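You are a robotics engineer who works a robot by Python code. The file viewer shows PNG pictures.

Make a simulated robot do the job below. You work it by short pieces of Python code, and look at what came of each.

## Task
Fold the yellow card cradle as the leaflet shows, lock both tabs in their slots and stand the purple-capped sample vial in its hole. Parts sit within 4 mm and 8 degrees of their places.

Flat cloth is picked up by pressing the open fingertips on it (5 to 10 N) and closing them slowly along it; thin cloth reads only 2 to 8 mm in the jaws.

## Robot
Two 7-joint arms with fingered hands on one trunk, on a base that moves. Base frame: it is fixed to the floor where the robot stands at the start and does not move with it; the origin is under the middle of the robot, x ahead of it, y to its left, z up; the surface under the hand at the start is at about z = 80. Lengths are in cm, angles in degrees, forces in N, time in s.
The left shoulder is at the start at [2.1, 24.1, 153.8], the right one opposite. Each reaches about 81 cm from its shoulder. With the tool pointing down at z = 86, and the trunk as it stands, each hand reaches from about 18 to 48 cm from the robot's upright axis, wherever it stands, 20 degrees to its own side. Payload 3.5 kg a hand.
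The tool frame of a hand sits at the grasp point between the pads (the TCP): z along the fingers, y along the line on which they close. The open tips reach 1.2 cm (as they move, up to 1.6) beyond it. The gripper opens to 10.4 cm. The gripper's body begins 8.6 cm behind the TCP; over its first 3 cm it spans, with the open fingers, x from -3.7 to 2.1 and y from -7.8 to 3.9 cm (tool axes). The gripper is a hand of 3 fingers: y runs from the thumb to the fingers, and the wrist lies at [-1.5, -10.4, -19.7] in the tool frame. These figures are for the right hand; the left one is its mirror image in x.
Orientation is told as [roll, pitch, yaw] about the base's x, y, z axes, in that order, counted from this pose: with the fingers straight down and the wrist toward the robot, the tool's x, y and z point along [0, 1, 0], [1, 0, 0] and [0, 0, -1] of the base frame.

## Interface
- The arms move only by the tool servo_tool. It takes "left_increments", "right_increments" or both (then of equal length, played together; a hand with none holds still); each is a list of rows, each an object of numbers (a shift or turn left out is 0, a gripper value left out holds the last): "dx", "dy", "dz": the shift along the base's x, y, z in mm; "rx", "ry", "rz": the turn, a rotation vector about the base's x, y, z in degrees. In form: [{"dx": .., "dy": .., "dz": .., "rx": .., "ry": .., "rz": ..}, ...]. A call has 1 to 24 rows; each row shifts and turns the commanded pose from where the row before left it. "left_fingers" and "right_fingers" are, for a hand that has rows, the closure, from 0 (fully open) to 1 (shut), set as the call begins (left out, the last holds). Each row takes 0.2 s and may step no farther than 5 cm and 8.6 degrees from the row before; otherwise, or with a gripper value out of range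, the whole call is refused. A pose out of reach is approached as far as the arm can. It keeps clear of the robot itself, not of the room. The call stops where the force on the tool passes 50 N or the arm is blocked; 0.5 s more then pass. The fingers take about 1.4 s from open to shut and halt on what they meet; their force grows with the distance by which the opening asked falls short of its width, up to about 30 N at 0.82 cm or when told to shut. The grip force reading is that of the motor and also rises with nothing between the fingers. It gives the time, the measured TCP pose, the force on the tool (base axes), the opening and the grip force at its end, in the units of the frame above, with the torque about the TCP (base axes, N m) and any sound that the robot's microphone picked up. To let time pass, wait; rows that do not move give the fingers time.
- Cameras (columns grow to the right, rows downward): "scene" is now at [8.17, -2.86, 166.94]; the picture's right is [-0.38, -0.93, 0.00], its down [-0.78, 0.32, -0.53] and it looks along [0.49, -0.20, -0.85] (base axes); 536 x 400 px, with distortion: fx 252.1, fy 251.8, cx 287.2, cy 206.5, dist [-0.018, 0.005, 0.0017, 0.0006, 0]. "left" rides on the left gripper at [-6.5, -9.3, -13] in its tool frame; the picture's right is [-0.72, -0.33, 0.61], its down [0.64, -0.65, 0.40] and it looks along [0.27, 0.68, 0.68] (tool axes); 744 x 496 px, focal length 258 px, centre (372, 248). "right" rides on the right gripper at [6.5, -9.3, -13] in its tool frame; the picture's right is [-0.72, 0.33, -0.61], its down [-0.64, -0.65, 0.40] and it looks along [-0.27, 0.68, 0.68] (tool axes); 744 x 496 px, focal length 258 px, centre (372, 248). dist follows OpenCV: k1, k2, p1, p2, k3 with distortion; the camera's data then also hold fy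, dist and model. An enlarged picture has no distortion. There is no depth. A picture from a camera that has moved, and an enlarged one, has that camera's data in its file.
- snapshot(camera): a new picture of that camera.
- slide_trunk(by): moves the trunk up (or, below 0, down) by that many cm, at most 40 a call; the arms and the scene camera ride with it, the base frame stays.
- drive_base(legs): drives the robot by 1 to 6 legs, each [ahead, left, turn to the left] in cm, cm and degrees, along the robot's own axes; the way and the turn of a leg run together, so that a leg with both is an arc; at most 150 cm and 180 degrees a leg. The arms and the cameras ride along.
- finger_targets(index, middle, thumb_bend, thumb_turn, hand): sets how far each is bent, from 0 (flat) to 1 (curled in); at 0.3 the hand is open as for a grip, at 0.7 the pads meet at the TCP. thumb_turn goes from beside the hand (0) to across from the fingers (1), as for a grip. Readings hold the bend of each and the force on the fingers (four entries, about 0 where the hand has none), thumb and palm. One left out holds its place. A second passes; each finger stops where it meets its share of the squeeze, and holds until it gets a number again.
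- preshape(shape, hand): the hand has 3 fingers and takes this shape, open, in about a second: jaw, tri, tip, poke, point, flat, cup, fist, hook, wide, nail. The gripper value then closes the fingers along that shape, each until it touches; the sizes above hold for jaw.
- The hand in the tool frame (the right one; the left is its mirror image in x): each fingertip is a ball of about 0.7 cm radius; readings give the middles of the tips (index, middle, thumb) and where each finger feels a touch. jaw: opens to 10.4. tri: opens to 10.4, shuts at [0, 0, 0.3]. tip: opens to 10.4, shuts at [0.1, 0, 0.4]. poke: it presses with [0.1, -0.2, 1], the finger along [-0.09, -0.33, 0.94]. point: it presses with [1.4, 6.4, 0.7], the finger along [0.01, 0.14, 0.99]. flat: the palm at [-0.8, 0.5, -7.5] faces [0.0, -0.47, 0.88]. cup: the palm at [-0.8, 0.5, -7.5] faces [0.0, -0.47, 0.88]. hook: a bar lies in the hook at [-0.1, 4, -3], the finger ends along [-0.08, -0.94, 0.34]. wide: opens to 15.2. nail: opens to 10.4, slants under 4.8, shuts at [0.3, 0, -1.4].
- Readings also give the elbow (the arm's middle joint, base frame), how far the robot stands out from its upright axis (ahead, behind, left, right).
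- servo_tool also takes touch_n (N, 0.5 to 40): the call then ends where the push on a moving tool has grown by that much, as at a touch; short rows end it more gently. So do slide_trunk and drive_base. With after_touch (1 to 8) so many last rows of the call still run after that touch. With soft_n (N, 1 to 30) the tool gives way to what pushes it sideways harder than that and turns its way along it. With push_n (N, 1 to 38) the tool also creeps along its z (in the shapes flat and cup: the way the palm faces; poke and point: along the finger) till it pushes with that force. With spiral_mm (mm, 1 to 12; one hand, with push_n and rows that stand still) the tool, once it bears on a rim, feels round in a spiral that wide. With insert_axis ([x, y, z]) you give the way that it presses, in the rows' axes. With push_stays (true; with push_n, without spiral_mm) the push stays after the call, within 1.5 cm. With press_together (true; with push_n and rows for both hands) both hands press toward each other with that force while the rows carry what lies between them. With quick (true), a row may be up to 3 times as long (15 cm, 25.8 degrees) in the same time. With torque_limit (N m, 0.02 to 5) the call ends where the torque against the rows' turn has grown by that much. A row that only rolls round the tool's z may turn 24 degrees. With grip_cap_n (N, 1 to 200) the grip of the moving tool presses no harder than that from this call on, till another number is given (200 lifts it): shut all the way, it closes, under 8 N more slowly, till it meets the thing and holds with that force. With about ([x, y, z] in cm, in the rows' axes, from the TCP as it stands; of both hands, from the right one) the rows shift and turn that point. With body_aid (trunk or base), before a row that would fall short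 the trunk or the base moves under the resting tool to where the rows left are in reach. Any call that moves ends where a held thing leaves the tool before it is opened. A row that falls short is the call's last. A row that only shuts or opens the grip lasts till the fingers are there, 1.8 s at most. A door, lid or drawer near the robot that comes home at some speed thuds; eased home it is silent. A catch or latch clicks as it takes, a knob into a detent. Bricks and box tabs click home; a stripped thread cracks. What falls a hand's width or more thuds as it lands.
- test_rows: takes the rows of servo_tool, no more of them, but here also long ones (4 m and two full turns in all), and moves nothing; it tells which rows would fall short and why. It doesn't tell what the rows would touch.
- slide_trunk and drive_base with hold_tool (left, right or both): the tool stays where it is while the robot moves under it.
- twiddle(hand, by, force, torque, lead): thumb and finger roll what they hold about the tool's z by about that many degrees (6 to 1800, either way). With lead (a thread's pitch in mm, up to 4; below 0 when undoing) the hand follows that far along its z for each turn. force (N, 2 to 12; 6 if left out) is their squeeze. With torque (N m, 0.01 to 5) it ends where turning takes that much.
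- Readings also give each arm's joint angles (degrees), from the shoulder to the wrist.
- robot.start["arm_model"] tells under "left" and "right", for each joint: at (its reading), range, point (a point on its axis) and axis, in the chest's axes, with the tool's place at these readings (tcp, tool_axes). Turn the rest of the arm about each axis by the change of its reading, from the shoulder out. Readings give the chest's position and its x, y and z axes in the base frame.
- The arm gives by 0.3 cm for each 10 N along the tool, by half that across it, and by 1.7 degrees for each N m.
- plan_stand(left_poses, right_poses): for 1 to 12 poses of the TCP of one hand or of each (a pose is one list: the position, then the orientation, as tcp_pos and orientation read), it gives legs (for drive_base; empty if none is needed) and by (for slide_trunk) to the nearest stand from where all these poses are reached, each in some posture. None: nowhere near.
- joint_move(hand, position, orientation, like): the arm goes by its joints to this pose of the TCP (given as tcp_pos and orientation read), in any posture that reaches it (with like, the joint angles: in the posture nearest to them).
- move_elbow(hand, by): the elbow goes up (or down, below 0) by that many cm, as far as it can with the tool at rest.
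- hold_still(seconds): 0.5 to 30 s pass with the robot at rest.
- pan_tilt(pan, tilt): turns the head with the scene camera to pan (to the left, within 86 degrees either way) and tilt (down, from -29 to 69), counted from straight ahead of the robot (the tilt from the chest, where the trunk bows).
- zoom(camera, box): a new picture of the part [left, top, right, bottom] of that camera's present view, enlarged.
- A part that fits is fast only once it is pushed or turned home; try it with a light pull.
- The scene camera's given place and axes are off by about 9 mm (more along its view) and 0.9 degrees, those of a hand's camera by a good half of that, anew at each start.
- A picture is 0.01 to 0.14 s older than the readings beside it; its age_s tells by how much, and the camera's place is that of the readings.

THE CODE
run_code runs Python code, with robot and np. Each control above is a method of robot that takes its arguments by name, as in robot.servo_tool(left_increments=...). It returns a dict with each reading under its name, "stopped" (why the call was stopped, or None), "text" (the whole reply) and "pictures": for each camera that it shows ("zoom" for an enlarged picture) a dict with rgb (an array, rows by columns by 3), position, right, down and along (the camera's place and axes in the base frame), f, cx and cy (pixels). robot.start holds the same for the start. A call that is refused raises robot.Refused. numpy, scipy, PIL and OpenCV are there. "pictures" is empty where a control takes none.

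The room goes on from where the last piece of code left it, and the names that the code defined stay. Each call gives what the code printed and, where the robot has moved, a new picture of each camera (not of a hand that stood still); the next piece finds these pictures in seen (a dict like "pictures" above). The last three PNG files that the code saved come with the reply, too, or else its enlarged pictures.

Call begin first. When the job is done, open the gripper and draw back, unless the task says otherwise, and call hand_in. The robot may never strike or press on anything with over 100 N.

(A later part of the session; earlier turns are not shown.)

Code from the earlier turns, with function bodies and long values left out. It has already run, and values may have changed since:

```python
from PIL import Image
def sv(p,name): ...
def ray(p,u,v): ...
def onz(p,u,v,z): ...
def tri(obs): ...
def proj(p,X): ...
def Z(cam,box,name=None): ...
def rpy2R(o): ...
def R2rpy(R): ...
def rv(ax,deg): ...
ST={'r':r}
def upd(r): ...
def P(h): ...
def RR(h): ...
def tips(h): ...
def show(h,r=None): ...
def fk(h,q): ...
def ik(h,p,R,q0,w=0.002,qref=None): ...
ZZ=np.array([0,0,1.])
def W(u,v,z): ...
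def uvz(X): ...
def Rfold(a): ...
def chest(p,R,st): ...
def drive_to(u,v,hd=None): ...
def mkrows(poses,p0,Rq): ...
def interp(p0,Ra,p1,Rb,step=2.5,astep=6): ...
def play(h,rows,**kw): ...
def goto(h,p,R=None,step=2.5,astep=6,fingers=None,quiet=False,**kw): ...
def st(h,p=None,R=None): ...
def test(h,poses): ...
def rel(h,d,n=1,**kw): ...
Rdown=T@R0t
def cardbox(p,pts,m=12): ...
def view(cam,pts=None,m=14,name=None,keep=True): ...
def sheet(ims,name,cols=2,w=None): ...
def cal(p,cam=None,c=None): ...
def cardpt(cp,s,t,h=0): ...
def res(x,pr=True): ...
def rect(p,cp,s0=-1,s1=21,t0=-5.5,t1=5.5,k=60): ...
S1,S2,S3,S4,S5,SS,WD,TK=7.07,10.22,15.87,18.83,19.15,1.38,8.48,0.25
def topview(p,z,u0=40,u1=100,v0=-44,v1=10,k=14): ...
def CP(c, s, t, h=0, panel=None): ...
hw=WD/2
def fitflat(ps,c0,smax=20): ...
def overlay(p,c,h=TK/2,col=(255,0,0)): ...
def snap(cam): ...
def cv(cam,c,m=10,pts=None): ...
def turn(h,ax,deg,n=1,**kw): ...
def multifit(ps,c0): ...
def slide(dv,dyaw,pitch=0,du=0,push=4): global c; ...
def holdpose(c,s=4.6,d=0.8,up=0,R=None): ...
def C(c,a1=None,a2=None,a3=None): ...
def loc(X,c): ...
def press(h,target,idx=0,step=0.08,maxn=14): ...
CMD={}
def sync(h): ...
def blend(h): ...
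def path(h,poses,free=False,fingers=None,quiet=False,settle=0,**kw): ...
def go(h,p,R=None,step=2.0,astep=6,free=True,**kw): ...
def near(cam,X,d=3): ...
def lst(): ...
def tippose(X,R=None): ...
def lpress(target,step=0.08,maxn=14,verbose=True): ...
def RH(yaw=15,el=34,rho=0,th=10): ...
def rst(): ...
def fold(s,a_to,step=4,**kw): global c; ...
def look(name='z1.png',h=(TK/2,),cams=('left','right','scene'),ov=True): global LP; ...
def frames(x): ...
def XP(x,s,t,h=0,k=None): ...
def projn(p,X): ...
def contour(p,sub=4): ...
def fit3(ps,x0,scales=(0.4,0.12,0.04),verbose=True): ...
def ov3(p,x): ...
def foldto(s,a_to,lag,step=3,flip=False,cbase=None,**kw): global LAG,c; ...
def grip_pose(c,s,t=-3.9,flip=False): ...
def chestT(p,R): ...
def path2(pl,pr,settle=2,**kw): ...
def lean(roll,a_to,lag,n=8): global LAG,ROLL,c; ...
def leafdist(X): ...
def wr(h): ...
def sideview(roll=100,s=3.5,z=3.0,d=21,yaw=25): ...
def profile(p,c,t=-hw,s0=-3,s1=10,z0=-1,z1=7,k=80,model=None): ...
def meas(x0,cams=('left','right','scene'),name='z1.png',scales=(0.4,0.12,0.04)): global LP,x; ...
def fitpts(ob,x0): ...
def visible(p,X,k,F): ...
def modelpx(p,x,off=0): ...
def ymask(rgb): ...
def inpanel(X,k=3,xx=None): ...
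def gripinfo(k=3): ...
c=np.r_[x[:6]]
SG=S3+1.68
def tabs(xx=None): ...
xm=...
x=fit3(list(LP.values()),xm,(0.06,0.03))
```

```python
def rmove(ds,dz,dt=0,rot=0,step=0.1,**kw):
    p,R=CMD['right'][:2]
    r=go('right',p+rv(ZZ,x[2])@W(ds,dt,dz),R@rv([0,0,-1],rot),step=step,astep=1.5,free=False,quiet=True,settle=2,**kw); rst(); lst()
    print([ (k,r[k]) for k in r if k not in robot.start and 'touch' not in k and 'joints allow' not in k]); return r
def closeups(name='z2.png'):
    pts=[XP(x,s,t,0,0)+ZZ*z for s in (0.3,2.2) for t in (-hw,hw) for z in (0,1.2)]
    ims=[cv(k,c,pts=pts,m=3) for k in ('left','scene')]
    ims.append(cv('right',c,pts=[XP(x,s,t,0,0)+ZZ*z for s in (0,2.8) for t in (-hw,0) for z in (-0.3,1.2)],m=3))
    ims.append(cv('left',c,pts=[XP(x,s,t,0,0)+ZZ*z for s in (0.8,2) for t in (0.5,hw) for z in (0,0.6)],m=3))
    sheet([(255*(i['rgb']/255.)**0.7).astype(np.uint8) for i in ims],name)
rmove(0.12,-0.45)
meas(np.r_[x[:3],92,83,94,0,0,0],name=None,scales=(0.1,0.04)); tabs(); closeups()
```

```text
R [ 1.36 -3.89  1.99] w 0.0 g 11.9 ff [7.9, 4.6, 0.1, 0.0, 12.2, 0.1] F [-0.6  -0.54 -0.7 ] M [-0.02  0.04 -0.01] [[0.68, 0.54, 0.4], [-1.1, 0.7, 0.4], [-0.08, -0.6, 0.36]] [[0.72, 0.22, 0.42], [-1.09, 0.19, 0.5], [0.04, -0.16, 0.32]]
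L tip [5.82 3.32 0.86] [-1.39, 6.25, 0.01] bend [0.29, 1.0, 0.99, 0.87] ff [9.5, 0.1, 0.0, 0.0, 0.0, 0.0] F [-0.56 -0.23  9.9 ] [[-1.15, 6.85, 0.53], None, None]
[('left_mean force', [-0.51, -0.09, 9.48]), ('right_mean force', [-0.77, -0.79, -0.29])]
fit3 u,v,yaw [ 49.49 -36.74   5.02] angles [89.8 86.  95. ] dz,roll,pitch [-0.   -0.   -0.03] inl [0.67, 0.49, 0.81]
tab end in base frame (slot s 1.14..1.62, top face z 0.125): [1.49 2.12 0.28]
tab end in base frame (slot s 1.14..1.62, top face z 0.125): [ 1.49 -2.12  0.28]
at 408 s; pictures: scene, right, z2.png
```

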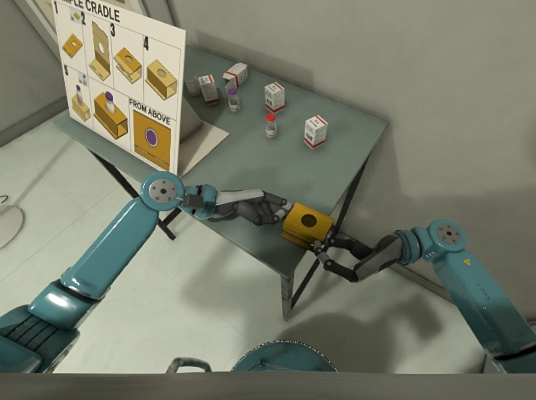

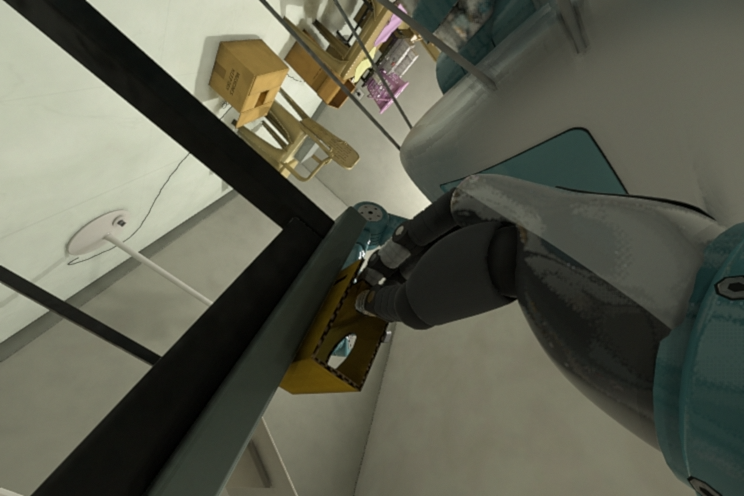

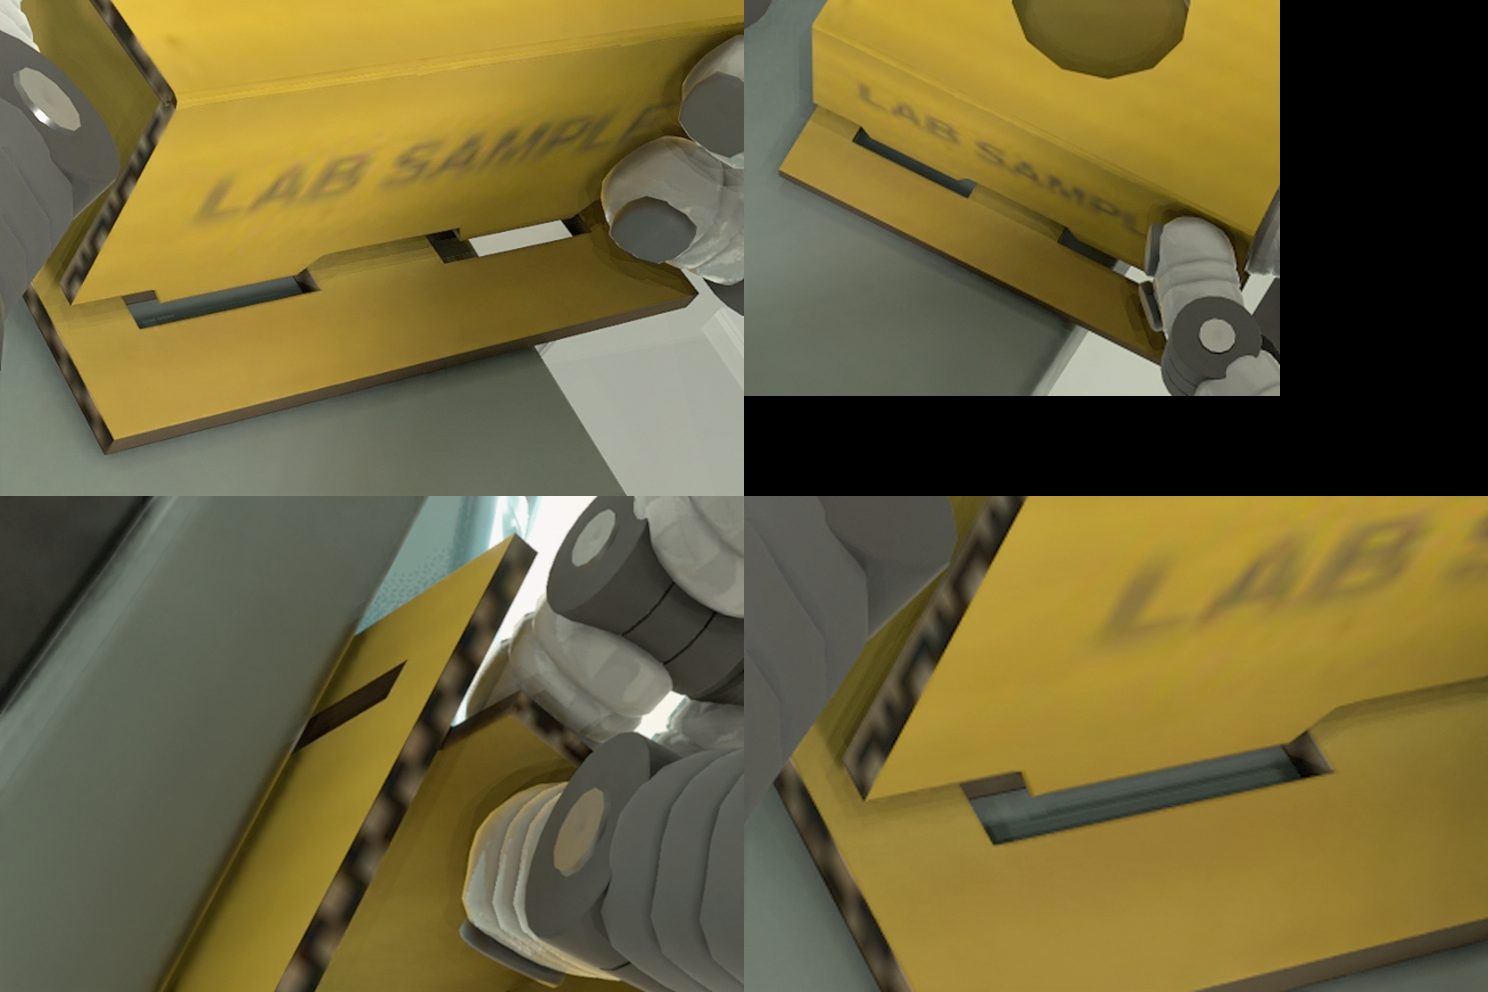

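```python
rmove(-0.07,-0.2)
meas(np.r_[x[:3],90,88,92,0,0,0],name=None,scales=(0.1,0.04)); tabs()
rmove(0,-0.12)
meas(np.r_[x[:3],90,89,91,0,0,0],name=None,scales=(0.1,0.04)); tabs(); closeups()
```

```text
R [ 1.26 -3.87  1.72] w 0.0 g 11.9 ff [8.3, 5.3, 0.0, 0.0, 12.0, 0.0] F [-1.41 -1.03  1.1 ] M [ 0.01 -0.01  0.02] [[0.68, 0.54, 0.4], [-1.08, 0.68, 0.37], [0.0, -0.64, 0.26]] [[0.73, 0.25, 0.4], [-0.98, 0.17, 0.4], [0.04, 0.0, 0.32]]
L tip [5.95 3.32 0.9 ] [-1.42, 6.36, -0.07] bend [0.29, 1.0, 0.99, 0.87] ff [9.6, 0.0, 0.0, 0.0, 0.1, 0.0] F [ 0.11 -0.49  9.2 ] [[-1.09, 6.81, 0.31], None, None]
[('left_mean force', [0.49, -0.5, 9.26]), ('right_mean force', [-1.07, -0.12, 1.47]), ('heard', 'click, click')]
fit3 u,v,yaw [ 49.47 -36.76   5.2 ] angles [90.3 88.2 95.2] dz,roll,pitch [-0.   -0.11 -0.12] inl [0.6, 0.51, 0.77]
tab end in base frame (slot s 1.14..1.62, top face z 0.125): [1.61 2.12 0.02]
tab end in base frame (slot s 1.14..1.62, top face z 0.125): [ 1.61 -2.12  0.02]
R [ 1.27 -3.88  1.69] w 0.0 g 12.1 ff [8.7, 5.4, 0.0, 0.0, 11.6, 0.0] F [-1.93 -1.45  2.5 ] M [0.03 0.01 0.04] [[0.68, 0.54, 0.4], [-1.08, 0.68, 0.37], [0.0, -0.64, 0.26]] [[0.72, 0.15, 0.34], [-1.09, 0.21, 0.34], [0.0, -0.06, 0.27]]
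L tip [5.88 3.23 0.85] [-1.42, 6.3, 0.08] bend [0.29, 1.0, 0.99, 0.87] ff [9.2, 0.1, 0.0, 0.0, 0.0, 0.0] F [0.42 0.4  9.1 ] [[-1.13, 6.8, 0.45], None, None]
[('left_mean force', [0.76, -0.48, 9.16]), ('right_mean force', [-2.49, -0.7, 2.54])]
fit3 u,v,yaw [ 49.49 -36.79   5.22] angles [90.6 88.1 95.2] dz,roll,pitch [ 0.   -0.1  -0.06] inl [0.62, 0.52, 0.79]
tab end in base frame (slot s 1.14..1.62, top face z 0.125): [1.61 2.12 0.  ]
tab end in base frame (slot s 1.14..1.62, top face z 0.125): [ 1.61 -2.12  0.  ]
at 410 s; pictures: scene, left, z2.png
```

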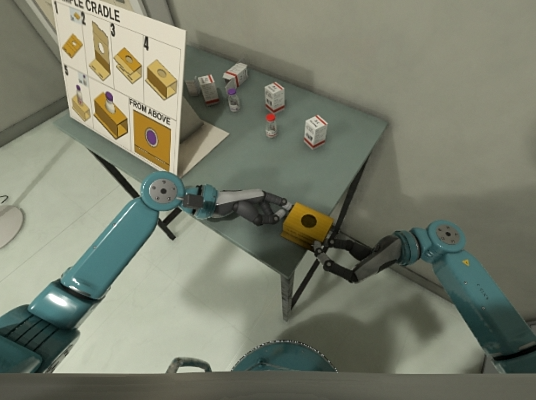

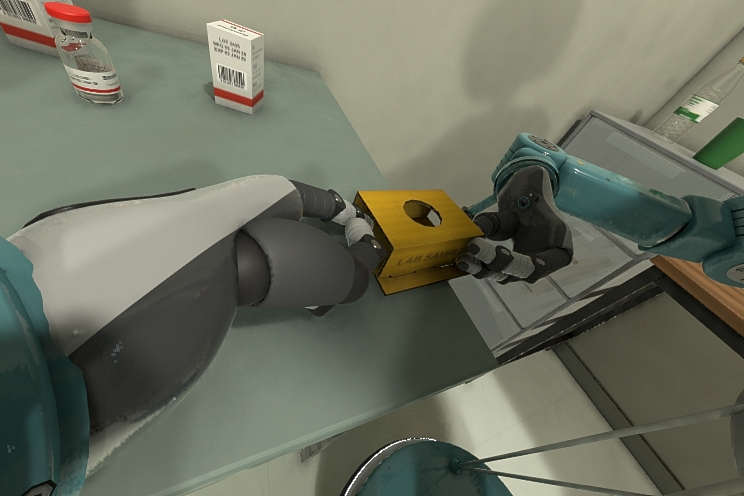

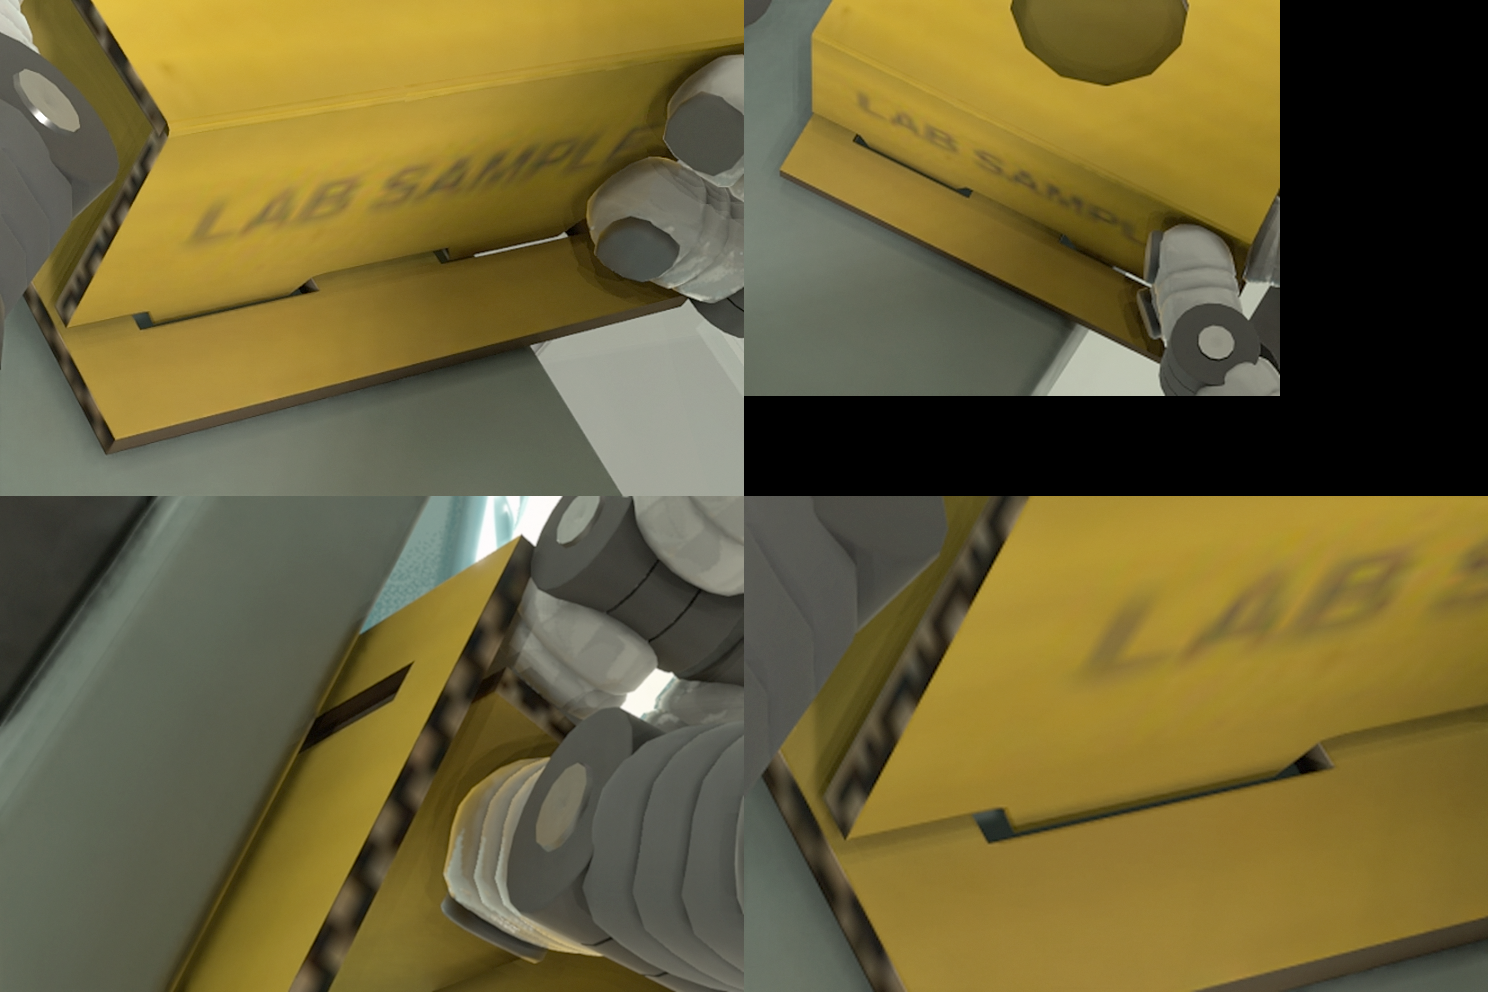

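```python
rmove(-0.05,0.12)
rmove(0,0.35)
meas(np.r_[x[:3],90,89,92,0,-2,0],name=None,scales=(0.1,0.04)); tabs(); closeups()
```

```text
R [ 1.24 -3.88  1.67] w 0.0 g 12.0 ff [8.5, 5.3, 0.1, 0.1, 12.2, 0.0] F [-1.38 -0.72  1.2 ] M [0.08 0.01 0.03] [[0.68, 0.54, 0.4], [-1.08, 0.68, 0.37], [0.0, -0.64, 0.26]] [[0.69, 0.19, 0.33], [-1.11, 0.18, 0.41], [-0.03, -0.05, 0.28]]
L tip [5.77 3.35 0.89] [-1.38, 6.17, -0.01] bend [0.29, 1.0, 0.99, 0.87] ff [9.2, 0.0, 0.0, 0.0, 0.0, 0.0] F [ 1.13 -0.47  9.7 ] [[-1.15, 6.82, 0.42], None, None]
[('left_mean force', [0.63, -0.37, 9.5]), ('right_mean force', [0.07, 0.21, 0.92])]
R [ 1.29 -3.8   1.91] w 0.0 g 11.8 ff [8.3, 4.3, 0.0, 0.0, 13.2, 0.0] F [ 0.2   0.97 -0.7 ] M [-0.05  0.04 -0.01] [[0.68, 0.54, 0.4], [-1.09, 0.56, 0.44], [0.05, -0.69, 0.23]] [[0.67, 0.14, 0.37], [-1.1, 0.2, 0.39], [0.14, -0.09, 0.29]]
L tip [5.77 3.37 0.87] [-1.38, 6.17, -0.01] bend [0.29, 1.0, 0.99, 0.87] ff [9.3, 0.0, 0.0, 0.0, 0.1, 0.0] F [-0.01  0.51  9.7 ] [[-1.05, 6.85, 0.45], None, None]
[('left_mean force', [-0.05, 0.68, 9.79]), ('right_mean force', [0.06, -0.17, 0.1])]
fit3 u,v,yaw [ 49.55 -36.79   4.81] angles [90.1 87.9 94.8] dz,roll,pitch [ 0.04 -0.4   1.71] inl [0.64, 0.49, 0.74]
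tab end in base frame (slot s 1.14..1.62, top face z 0.125): [1.58 2.12 0.07]
tab end in base frame (slot s 1.14..1.62, top face z 0.125): [ 1.58 -2.12  0.07]
at 413 s; pictures: scene, right, left, z2.png
```

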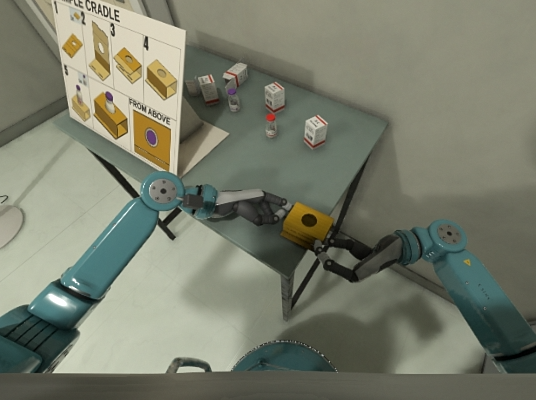

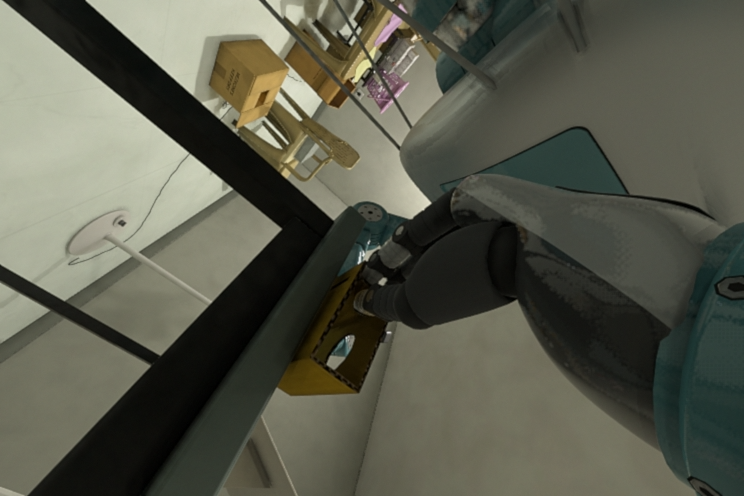

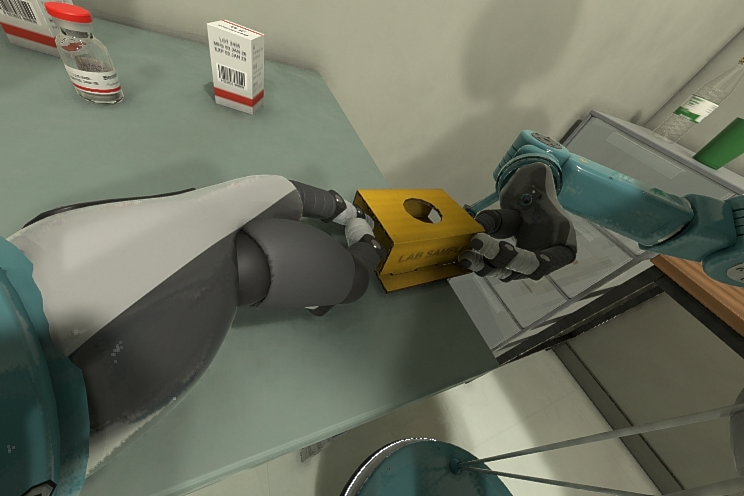

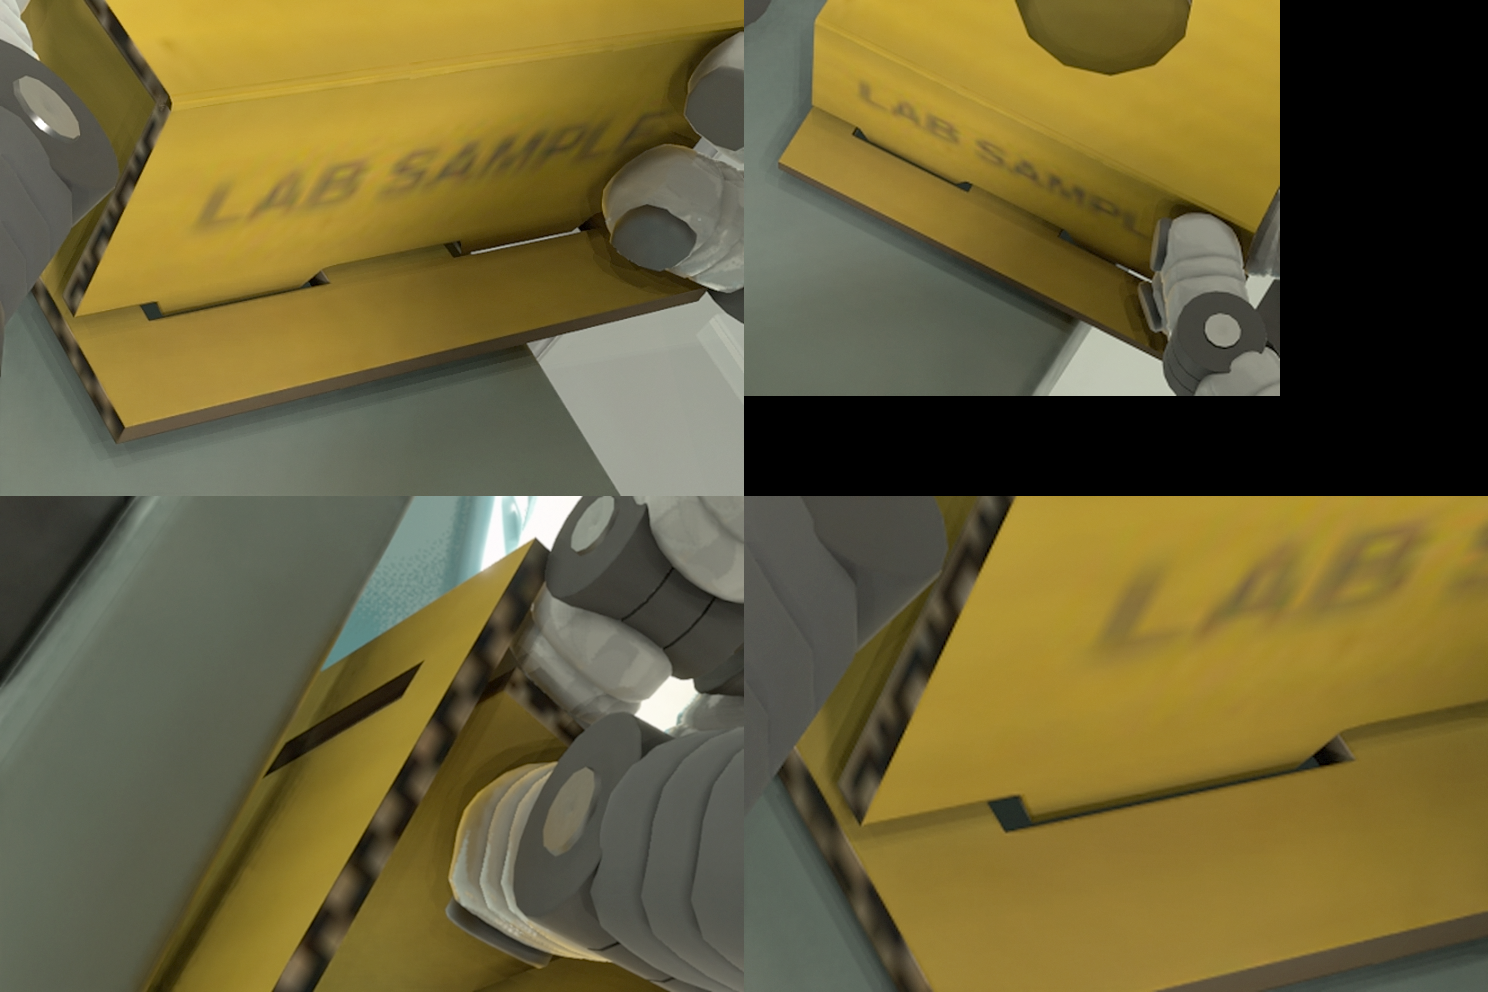

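```python
rmove(0,-0.37)
upd(robot.servo_tool(right_increments=[{}]*5,right_fingers=0.88)); rst(); print(ST['r'].get('heard'))
rmove(0,0.1,dt=-4,step=0.5)
go('right',CMD['right'][0]+W(2,-2,0),rv(ZZ,5)@Rfold(200),quiet=True)
go('left',CMD['left'][0]+W(0,0,0.85),step=0.15,free=False,quiet=True,settle=1); lst()
```

```text
R [ 1.28 -3.81  1.78] w 0.0 g 11.6 ff [7.6, 5.6, 0.0, 0.1, 12.8, 0.0] F [ 0.04 -0.2   0.5 ] M [-0.05 -0.02  0.01] [[0.68, 0.54, 0.4], [-1.02, 0.62, 0.34], [0.01, -0.66, 0.32]] [[0.66, 0.2, 0.39], [-1.17, 0.17, 0.39], [0.01, -0.06, 0.31]]
L tip [5.77 3.36 0.86] [-1.38, 6.17, -0.01] bend [0.29, 1.0, 0.99, 0.87] ff [9.1, 0.1, 0.0, 0.1, 0.1, 0.0] F [-0.07 -0.63  9.6 ] [[-1.14, 6.83, 0.49], None, None]
[('left_mean force', [0.56, -0.42, 9.19]), ('right_mean force', [-1.0, 0.55, 0.77])]
R [ 1.29 -3.82  1.77] w 1.21 g 0.0 ff [0.0, 0.1, 0.0, 0.0, 0.0, 0.1] F [ 0.3  -0.44  0.4 ] M [-0.01 -0.04 -0.01] [[0.63, 1.38, 0.43], [-1.1, 1.33, 0.43], [0.01, -1.42, 0.21]] None
None
R [ 1.31 -7.97  1.64] w 1.21 g 0.0 ff [0.1, 0.1, 0.1, 0.0, 0.1, 0.0] F [-1.27 -0.28  0.1 ] M [-0.    0.02  0.  ] [[0.63, 1.38, 0.43], [-1.1, 1.33, 0.43], [0.01, -1.42, 0.21]] None
L tip [5.84 3.35 0.91] [-1.4, 6.21, -0.08] bend [0.29, 1.0, 0.99, 0.87] ff [9.3, 0.1, 0.0, 0.1, 0.1, 0.0] F [ 1.07 -0.68  9.9 ] [[-1.12, 6.84, 0.46], None, None]
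[('left_mean force', [0.32, -1.05, 9.48]), ('right_mean force', [0.38, -0.06, -0.33])]
L tip [5.47 3.42 1.02] [-1.29, 6.0, 0.06] bend [0.31, 1.0, 0.99, 0.87] ff [1.2, 0.1, 0.0, 0.0, 0.0, 0.1] F [0.69 0.56 1.4 ] [[-0.87, 6.4, 0.54], None, None]
at 424 s; pictures: scene, right, left
```

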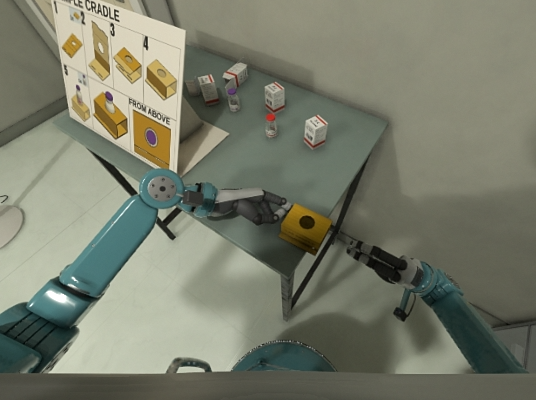

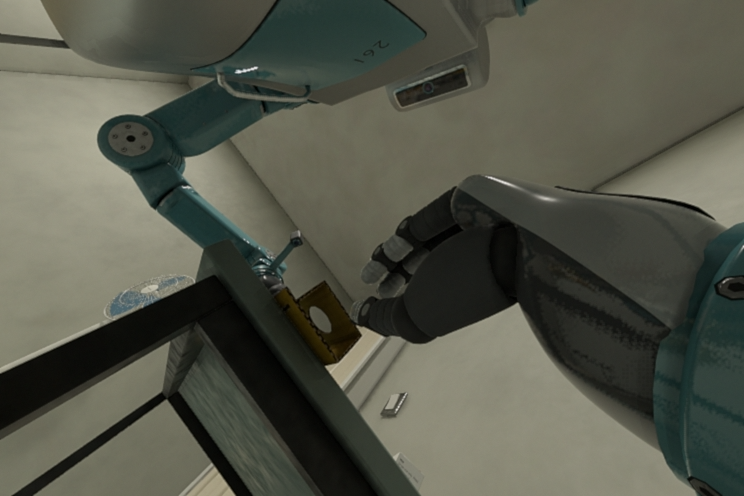

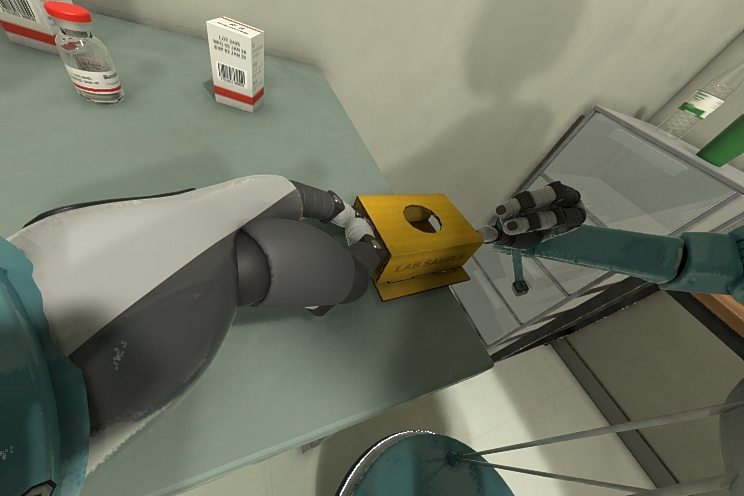

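```python
lpress(2.5,maxn=3,verbose=False)
go('left',CMD['left'][0]+W(-0.2,3.0,0),step=0.3,free=False,quiet=True,settle=1); lst()
for k in range(6):
    go('left',CMD['left'][0]+W(0,0.03,0.15),free=False,quiet=True,settle=2)
    if ST['r']['left_finger forces'][0]<0.25: break
lst()
go('left',CMD['left'][0]+W(-0.3,1.6,0.7),step=0.3,free=False,quiet=True)
go('left',CMD['left'][0]+W(-3,0.5,3),step=0.8,free=False,quiet=True); lst(); print(leafdist(wr('left')))
c=np.r_[49.2,-33.7,4,90,90,90]
go('right',W(55,-47,82),rv(ZZ,10)@Rfold(130),quiet=True)
p,R=sideview(s=4.2,z=1.8,d=23); print(uvz(p)); go('right',p,R)
meas(np.r_[c,0,0,0],name='z1.png'); c=x[:6].copy()
```

```text
L tip [5.92 3.42 0.88] [-1.46, 6.35, -0.13] bend [0.28, 1.0, 0.99, 0.87] ff [2.4, 0.0, 0.0, 0.1, 0.0, 0.0] F [0.39 0.09 2.5 ] [[-1.15, 6.9, 0.32], None, None]
L tip [5.81 6.42 0.74] [-1.33, 6.29, -0.03] bend [0.29, 1.0, 0.99, 0.87] ff [0.0, 0.0, 0.0, 0.0, 0.0, 0.0] F [0.37 1.11 1.  ] None
L tip [5.84 6.53 0.94] [-1.33, 6.29, -0.03] bend [0.29, 1.0, 0.99, 0.87] ff [0.0, 0.1, 0.0, 0.0, 0.1, 0.0] F [-0.01 -0.41  0.  ] None
L tip [2.91 8.77 4.54] [-1.33, 6.29, -0.03] bend [0.29, 1.0, 0.99, 0.87] ff [0.1, 0.1, 0.0, 0.0, 0.0, 0.0] F [ 0.55 -0.18  1.7 ] None
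17.0
[ 57.98 -44.22  77.24]
right uvz [ 58.27 -44.3   77.29] F(uvz) [-1.59  0.26 -0.3 ] w 1.21 grip 0.1 ff [0.1, 0.1, 0.0, 0.1, 0.1, 0.1] q [  2.  40. -34.  87.  -2.  41. 110.] err [ 0.28 -0.08  0.05] 0.4
    right joints allow a turn about the tool's z of [60.0, -80.0]
fit3 u,v,yaw [ 49.14 -35.52   1.45] angles [90.6 88.7 91.2] dz,roll,pitch [-0.01 -0.35 -0.05] inl [0.71, 0.78, 0.76]
at 438 s; pictures: scene, right, left, z1.png
```

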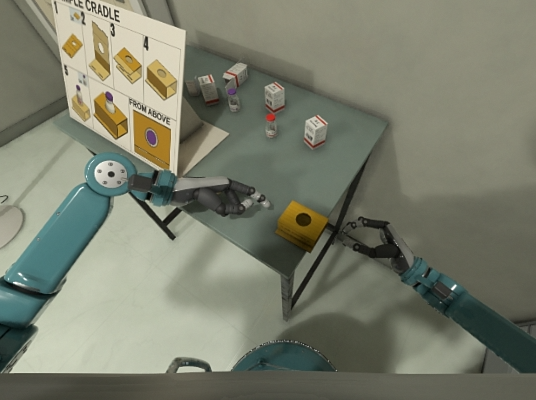

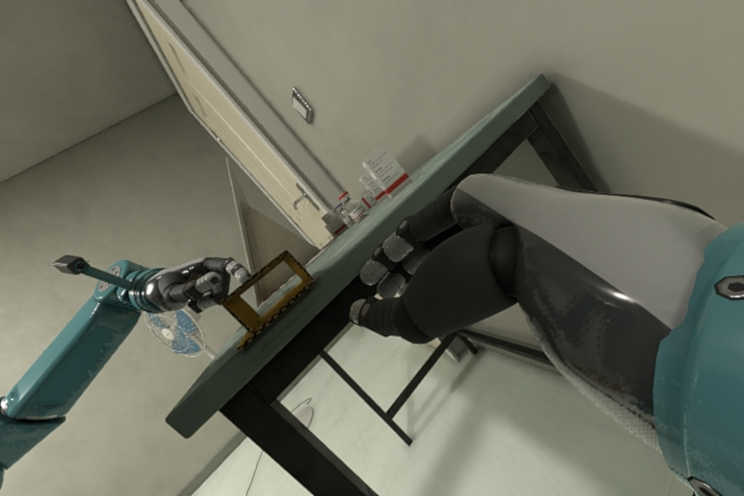

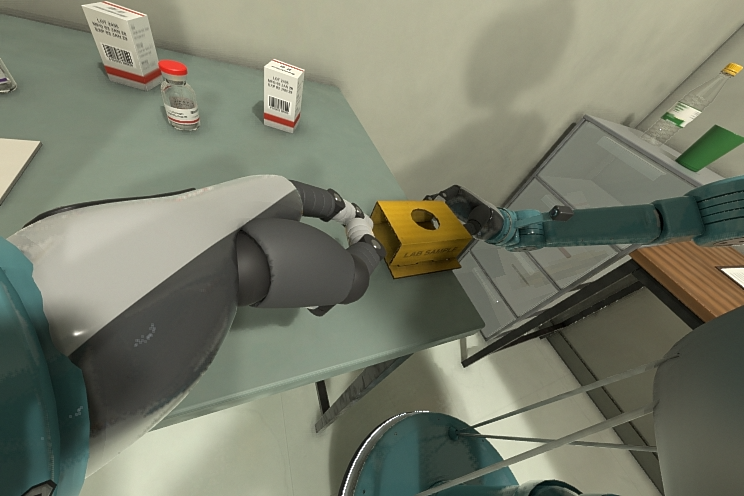

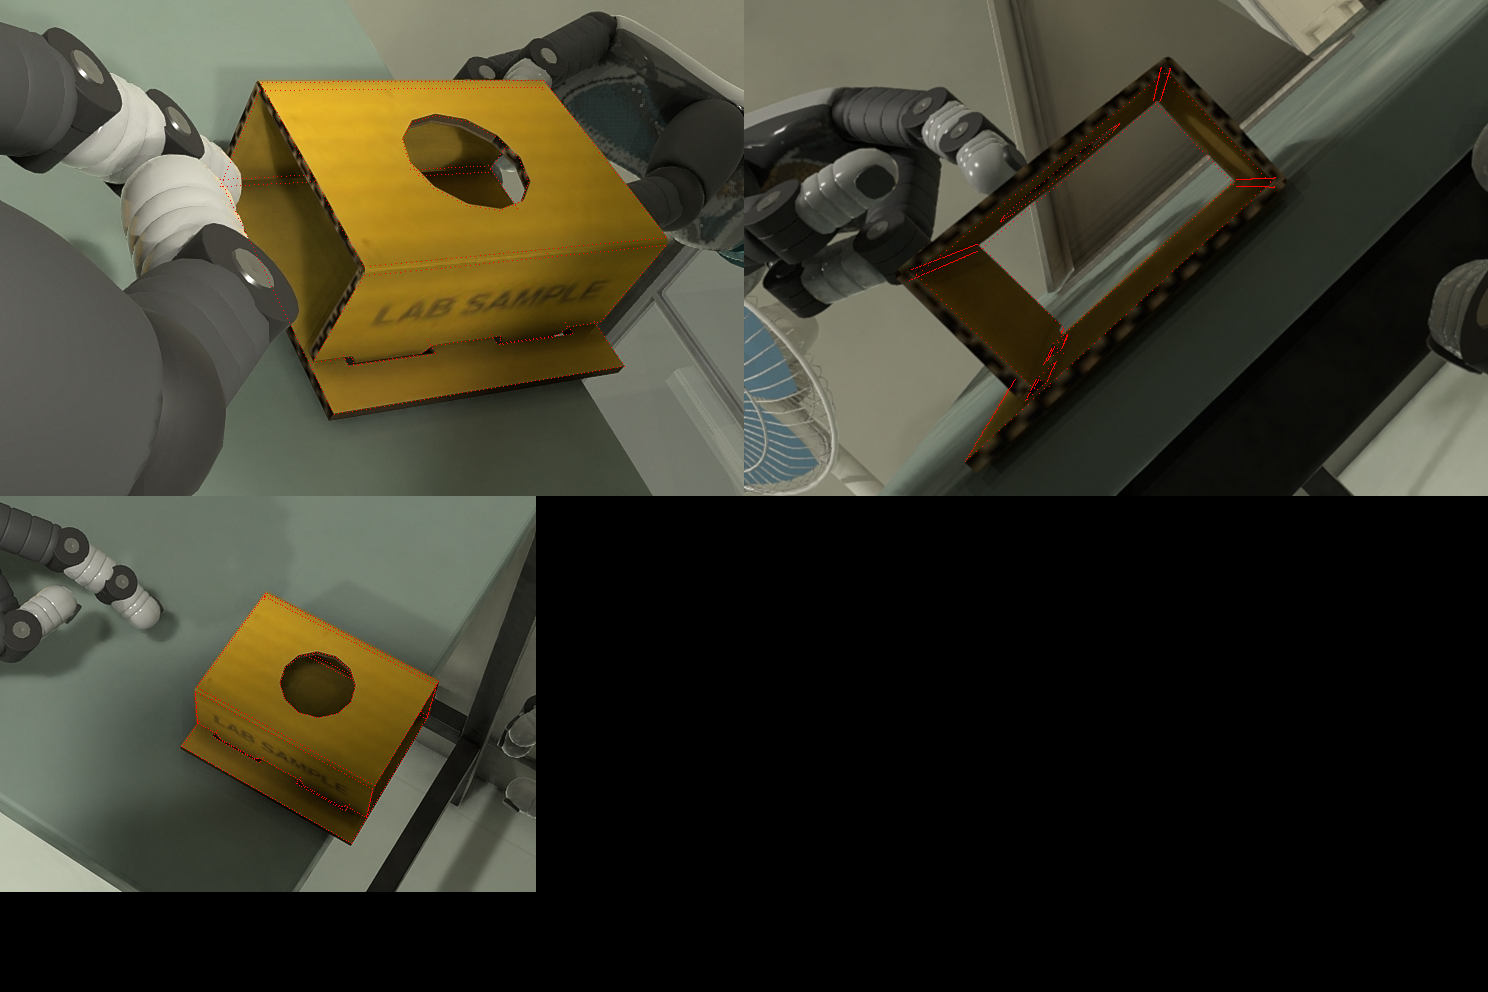

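```python
Image.fromarray(profile(LP['right'],c,model=C(c,90,90,90),s0=-1,s1=9,z0=-1,z1=5)).save('z2.png')
go('right',W(58,-50,86),rv(ZZ,15)@Rfold(100),quiet=True)
go('left',CMD['left'][0]+W(0,-2,8),quiet=True)
upd(robot.slide_trunk(by=14,hold_tool='both')); print(ST['r']['chest position'],ST['r']['stopped']); sync('left'); sync('right')
Rg=rv(ZZ,c[2])@Rdown
go('left',CP(c,4.22,0,12,panel=0),Rg)
upd(robot.preshape(shape='jaw',hand='left'))
go('left',CP(c,4.22,-0.15,7,panel=0),Rg,fingers=0.2,settle=2)
print(ST['r']['left_fingertips'],ST['r']['left_width'])
```

```text
[7.5, -55.84, 128.6] None
left uvz [ 53.25 -35.33  92.35] F(uvz) [-0.12  0.08  0.1 ] w 9.6 grip 0.0 ff [0.1, 0.0, 0.1, 0.0, 0.0, 0.0] q [ 35.  10. -59. 108.  12. -83.  34.] err [-0.11  0.08  0.12] 0.5
    left joints allow a turn about the tool's z of [160.0, -50.0]
left uvz [ 53.34 -35.58  87.39] F(uvz) [0.71 0.05 0.2 ] w 8.08 grip 0.1 ff [0.0, 0.0, 0.0, 0.0, 0.0, 0.1] q [ 31.  11. -61. 102.   9. -73.  34.] err [-0.01 -0.01  0.17] 0.5
    left_mean force [0.26, -0.27, 0.22]
    right_mean force [0.06, -0.21, 0.21]
    left joints allow a turn about the tool's z of [130.0, -50.0]
[[-0.5, 4.92, 0.34], [1.1, 4.87, 0.38], [0.0, -5.05, 0.31]] 8.08
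at 448 s; pictures: scene, right, left, z2.png
```

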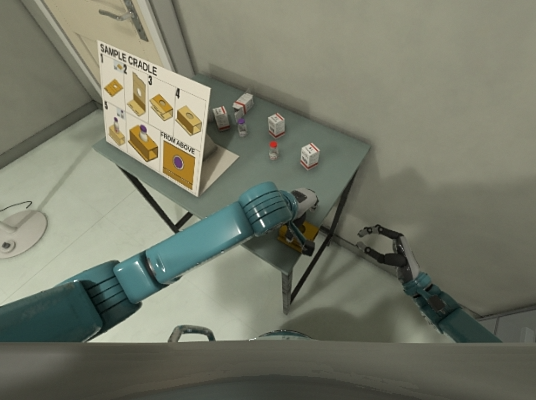

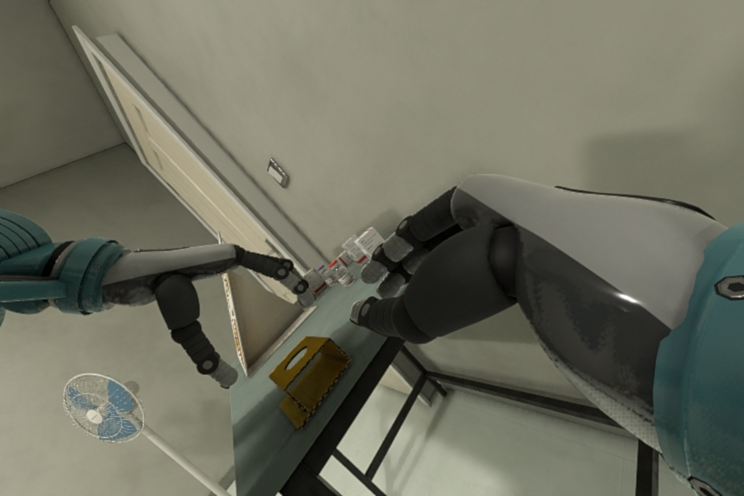

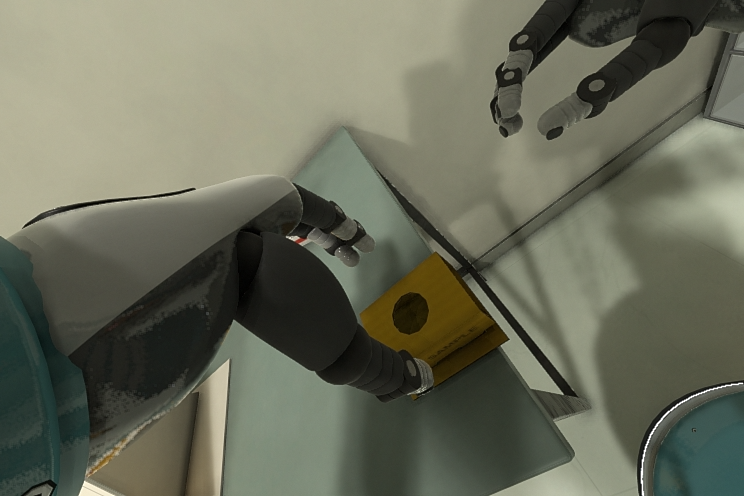

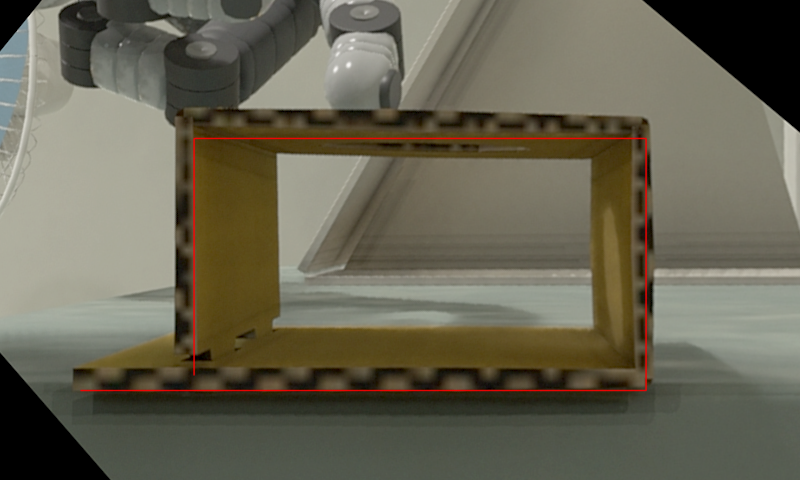

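```python
go('left',CP(c,4.2,-0.15,4.5,panel=0),Rg,quiet=True,settle=1)
go('left',CP(c,4.2,-0.15,2.8,panel=0),Rg,step=0.4,settle=1)
r=upd(robot.servo_tool(left_increments=[{}]*12,left_fingers=1.0,grip_cap_n=4)); st('left'); print(r['left_fingertips'])
meas(np.r_[c,0,0,0],cams=('left','right'),name=None,scales=(0.15,0.04)); c=x[:6].copy()
go('left',CMD['left'][0]+W(0,0,1.5),step=0.3,free=False,settle=1)
```

```text
left uvz [ 53.23 -35.55  83.01] F(uvz) [ 0.87 -0.22  0.4 ] w 8.08 grip 0.0 ff [0.0, 0.0, 0.0, 0.0, 0.0, 0.0] q [ 29.  10. -62.  95.   7. -66.  34.] err [-0.11  0.01 -0.01] 0.3
    left joints allow a turn about the tool's z of [120.0, -40.0]
left uvz [ 53.22 -35.53  83.03] F(uvz) [-0.17 -1.06  1.  ] w 5.63 grip 4.4 ff [1.9, 1.7, 0.1, 0.1, 3.4, 0.0] q [ 29.  10. -62.  95.   7. -66.  34.]
    left_mean force [-0.04, -0.09, 0.45]
    left_touch [[-0.59, 3.14, 0.39], [1.12, 2.93, 0.39], [0.01, -2.83, 0.25]]
    right_mean force [-0.09, -0.03, -0.13]
    left joints allow a turn about the tool's z of [120.0, -40.0]
[[-0.62, 3.54, 0.36], [1.11, 3.7, 0.46], [-0.03, -3.56, 0.19]]
fit3 u,v,yaw [ 49.11 -35.37   1.68] angles [90.2 88.9 91. ] dz,roll,pitch [-0.02 -0.26  0.27] inl [0.54, 0.78]
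left uvz [ 53.26 -35.42  84.29] F(uvz) [ 0.25  0.26 -0.8 ] w 5.63 grip 4.1 ff [1.7, 1.5, 0.0, 0.0, 3.4, 0.1] q [ 29.  10. -61.  97.   8. -68.  33.] err [-0.06  0.14 -0.23] 0.3
    left_touch [[-0.6, 2.98, 0.4], [1.16, 3.0, 0.4], [-0.03, -2.9, 0.34]]
    left joints allow a turn about the tool's z of [120.0, -40.0]
at 456 s; pictures: scene, left, 774_zoom.png, 776_zoom.png
```

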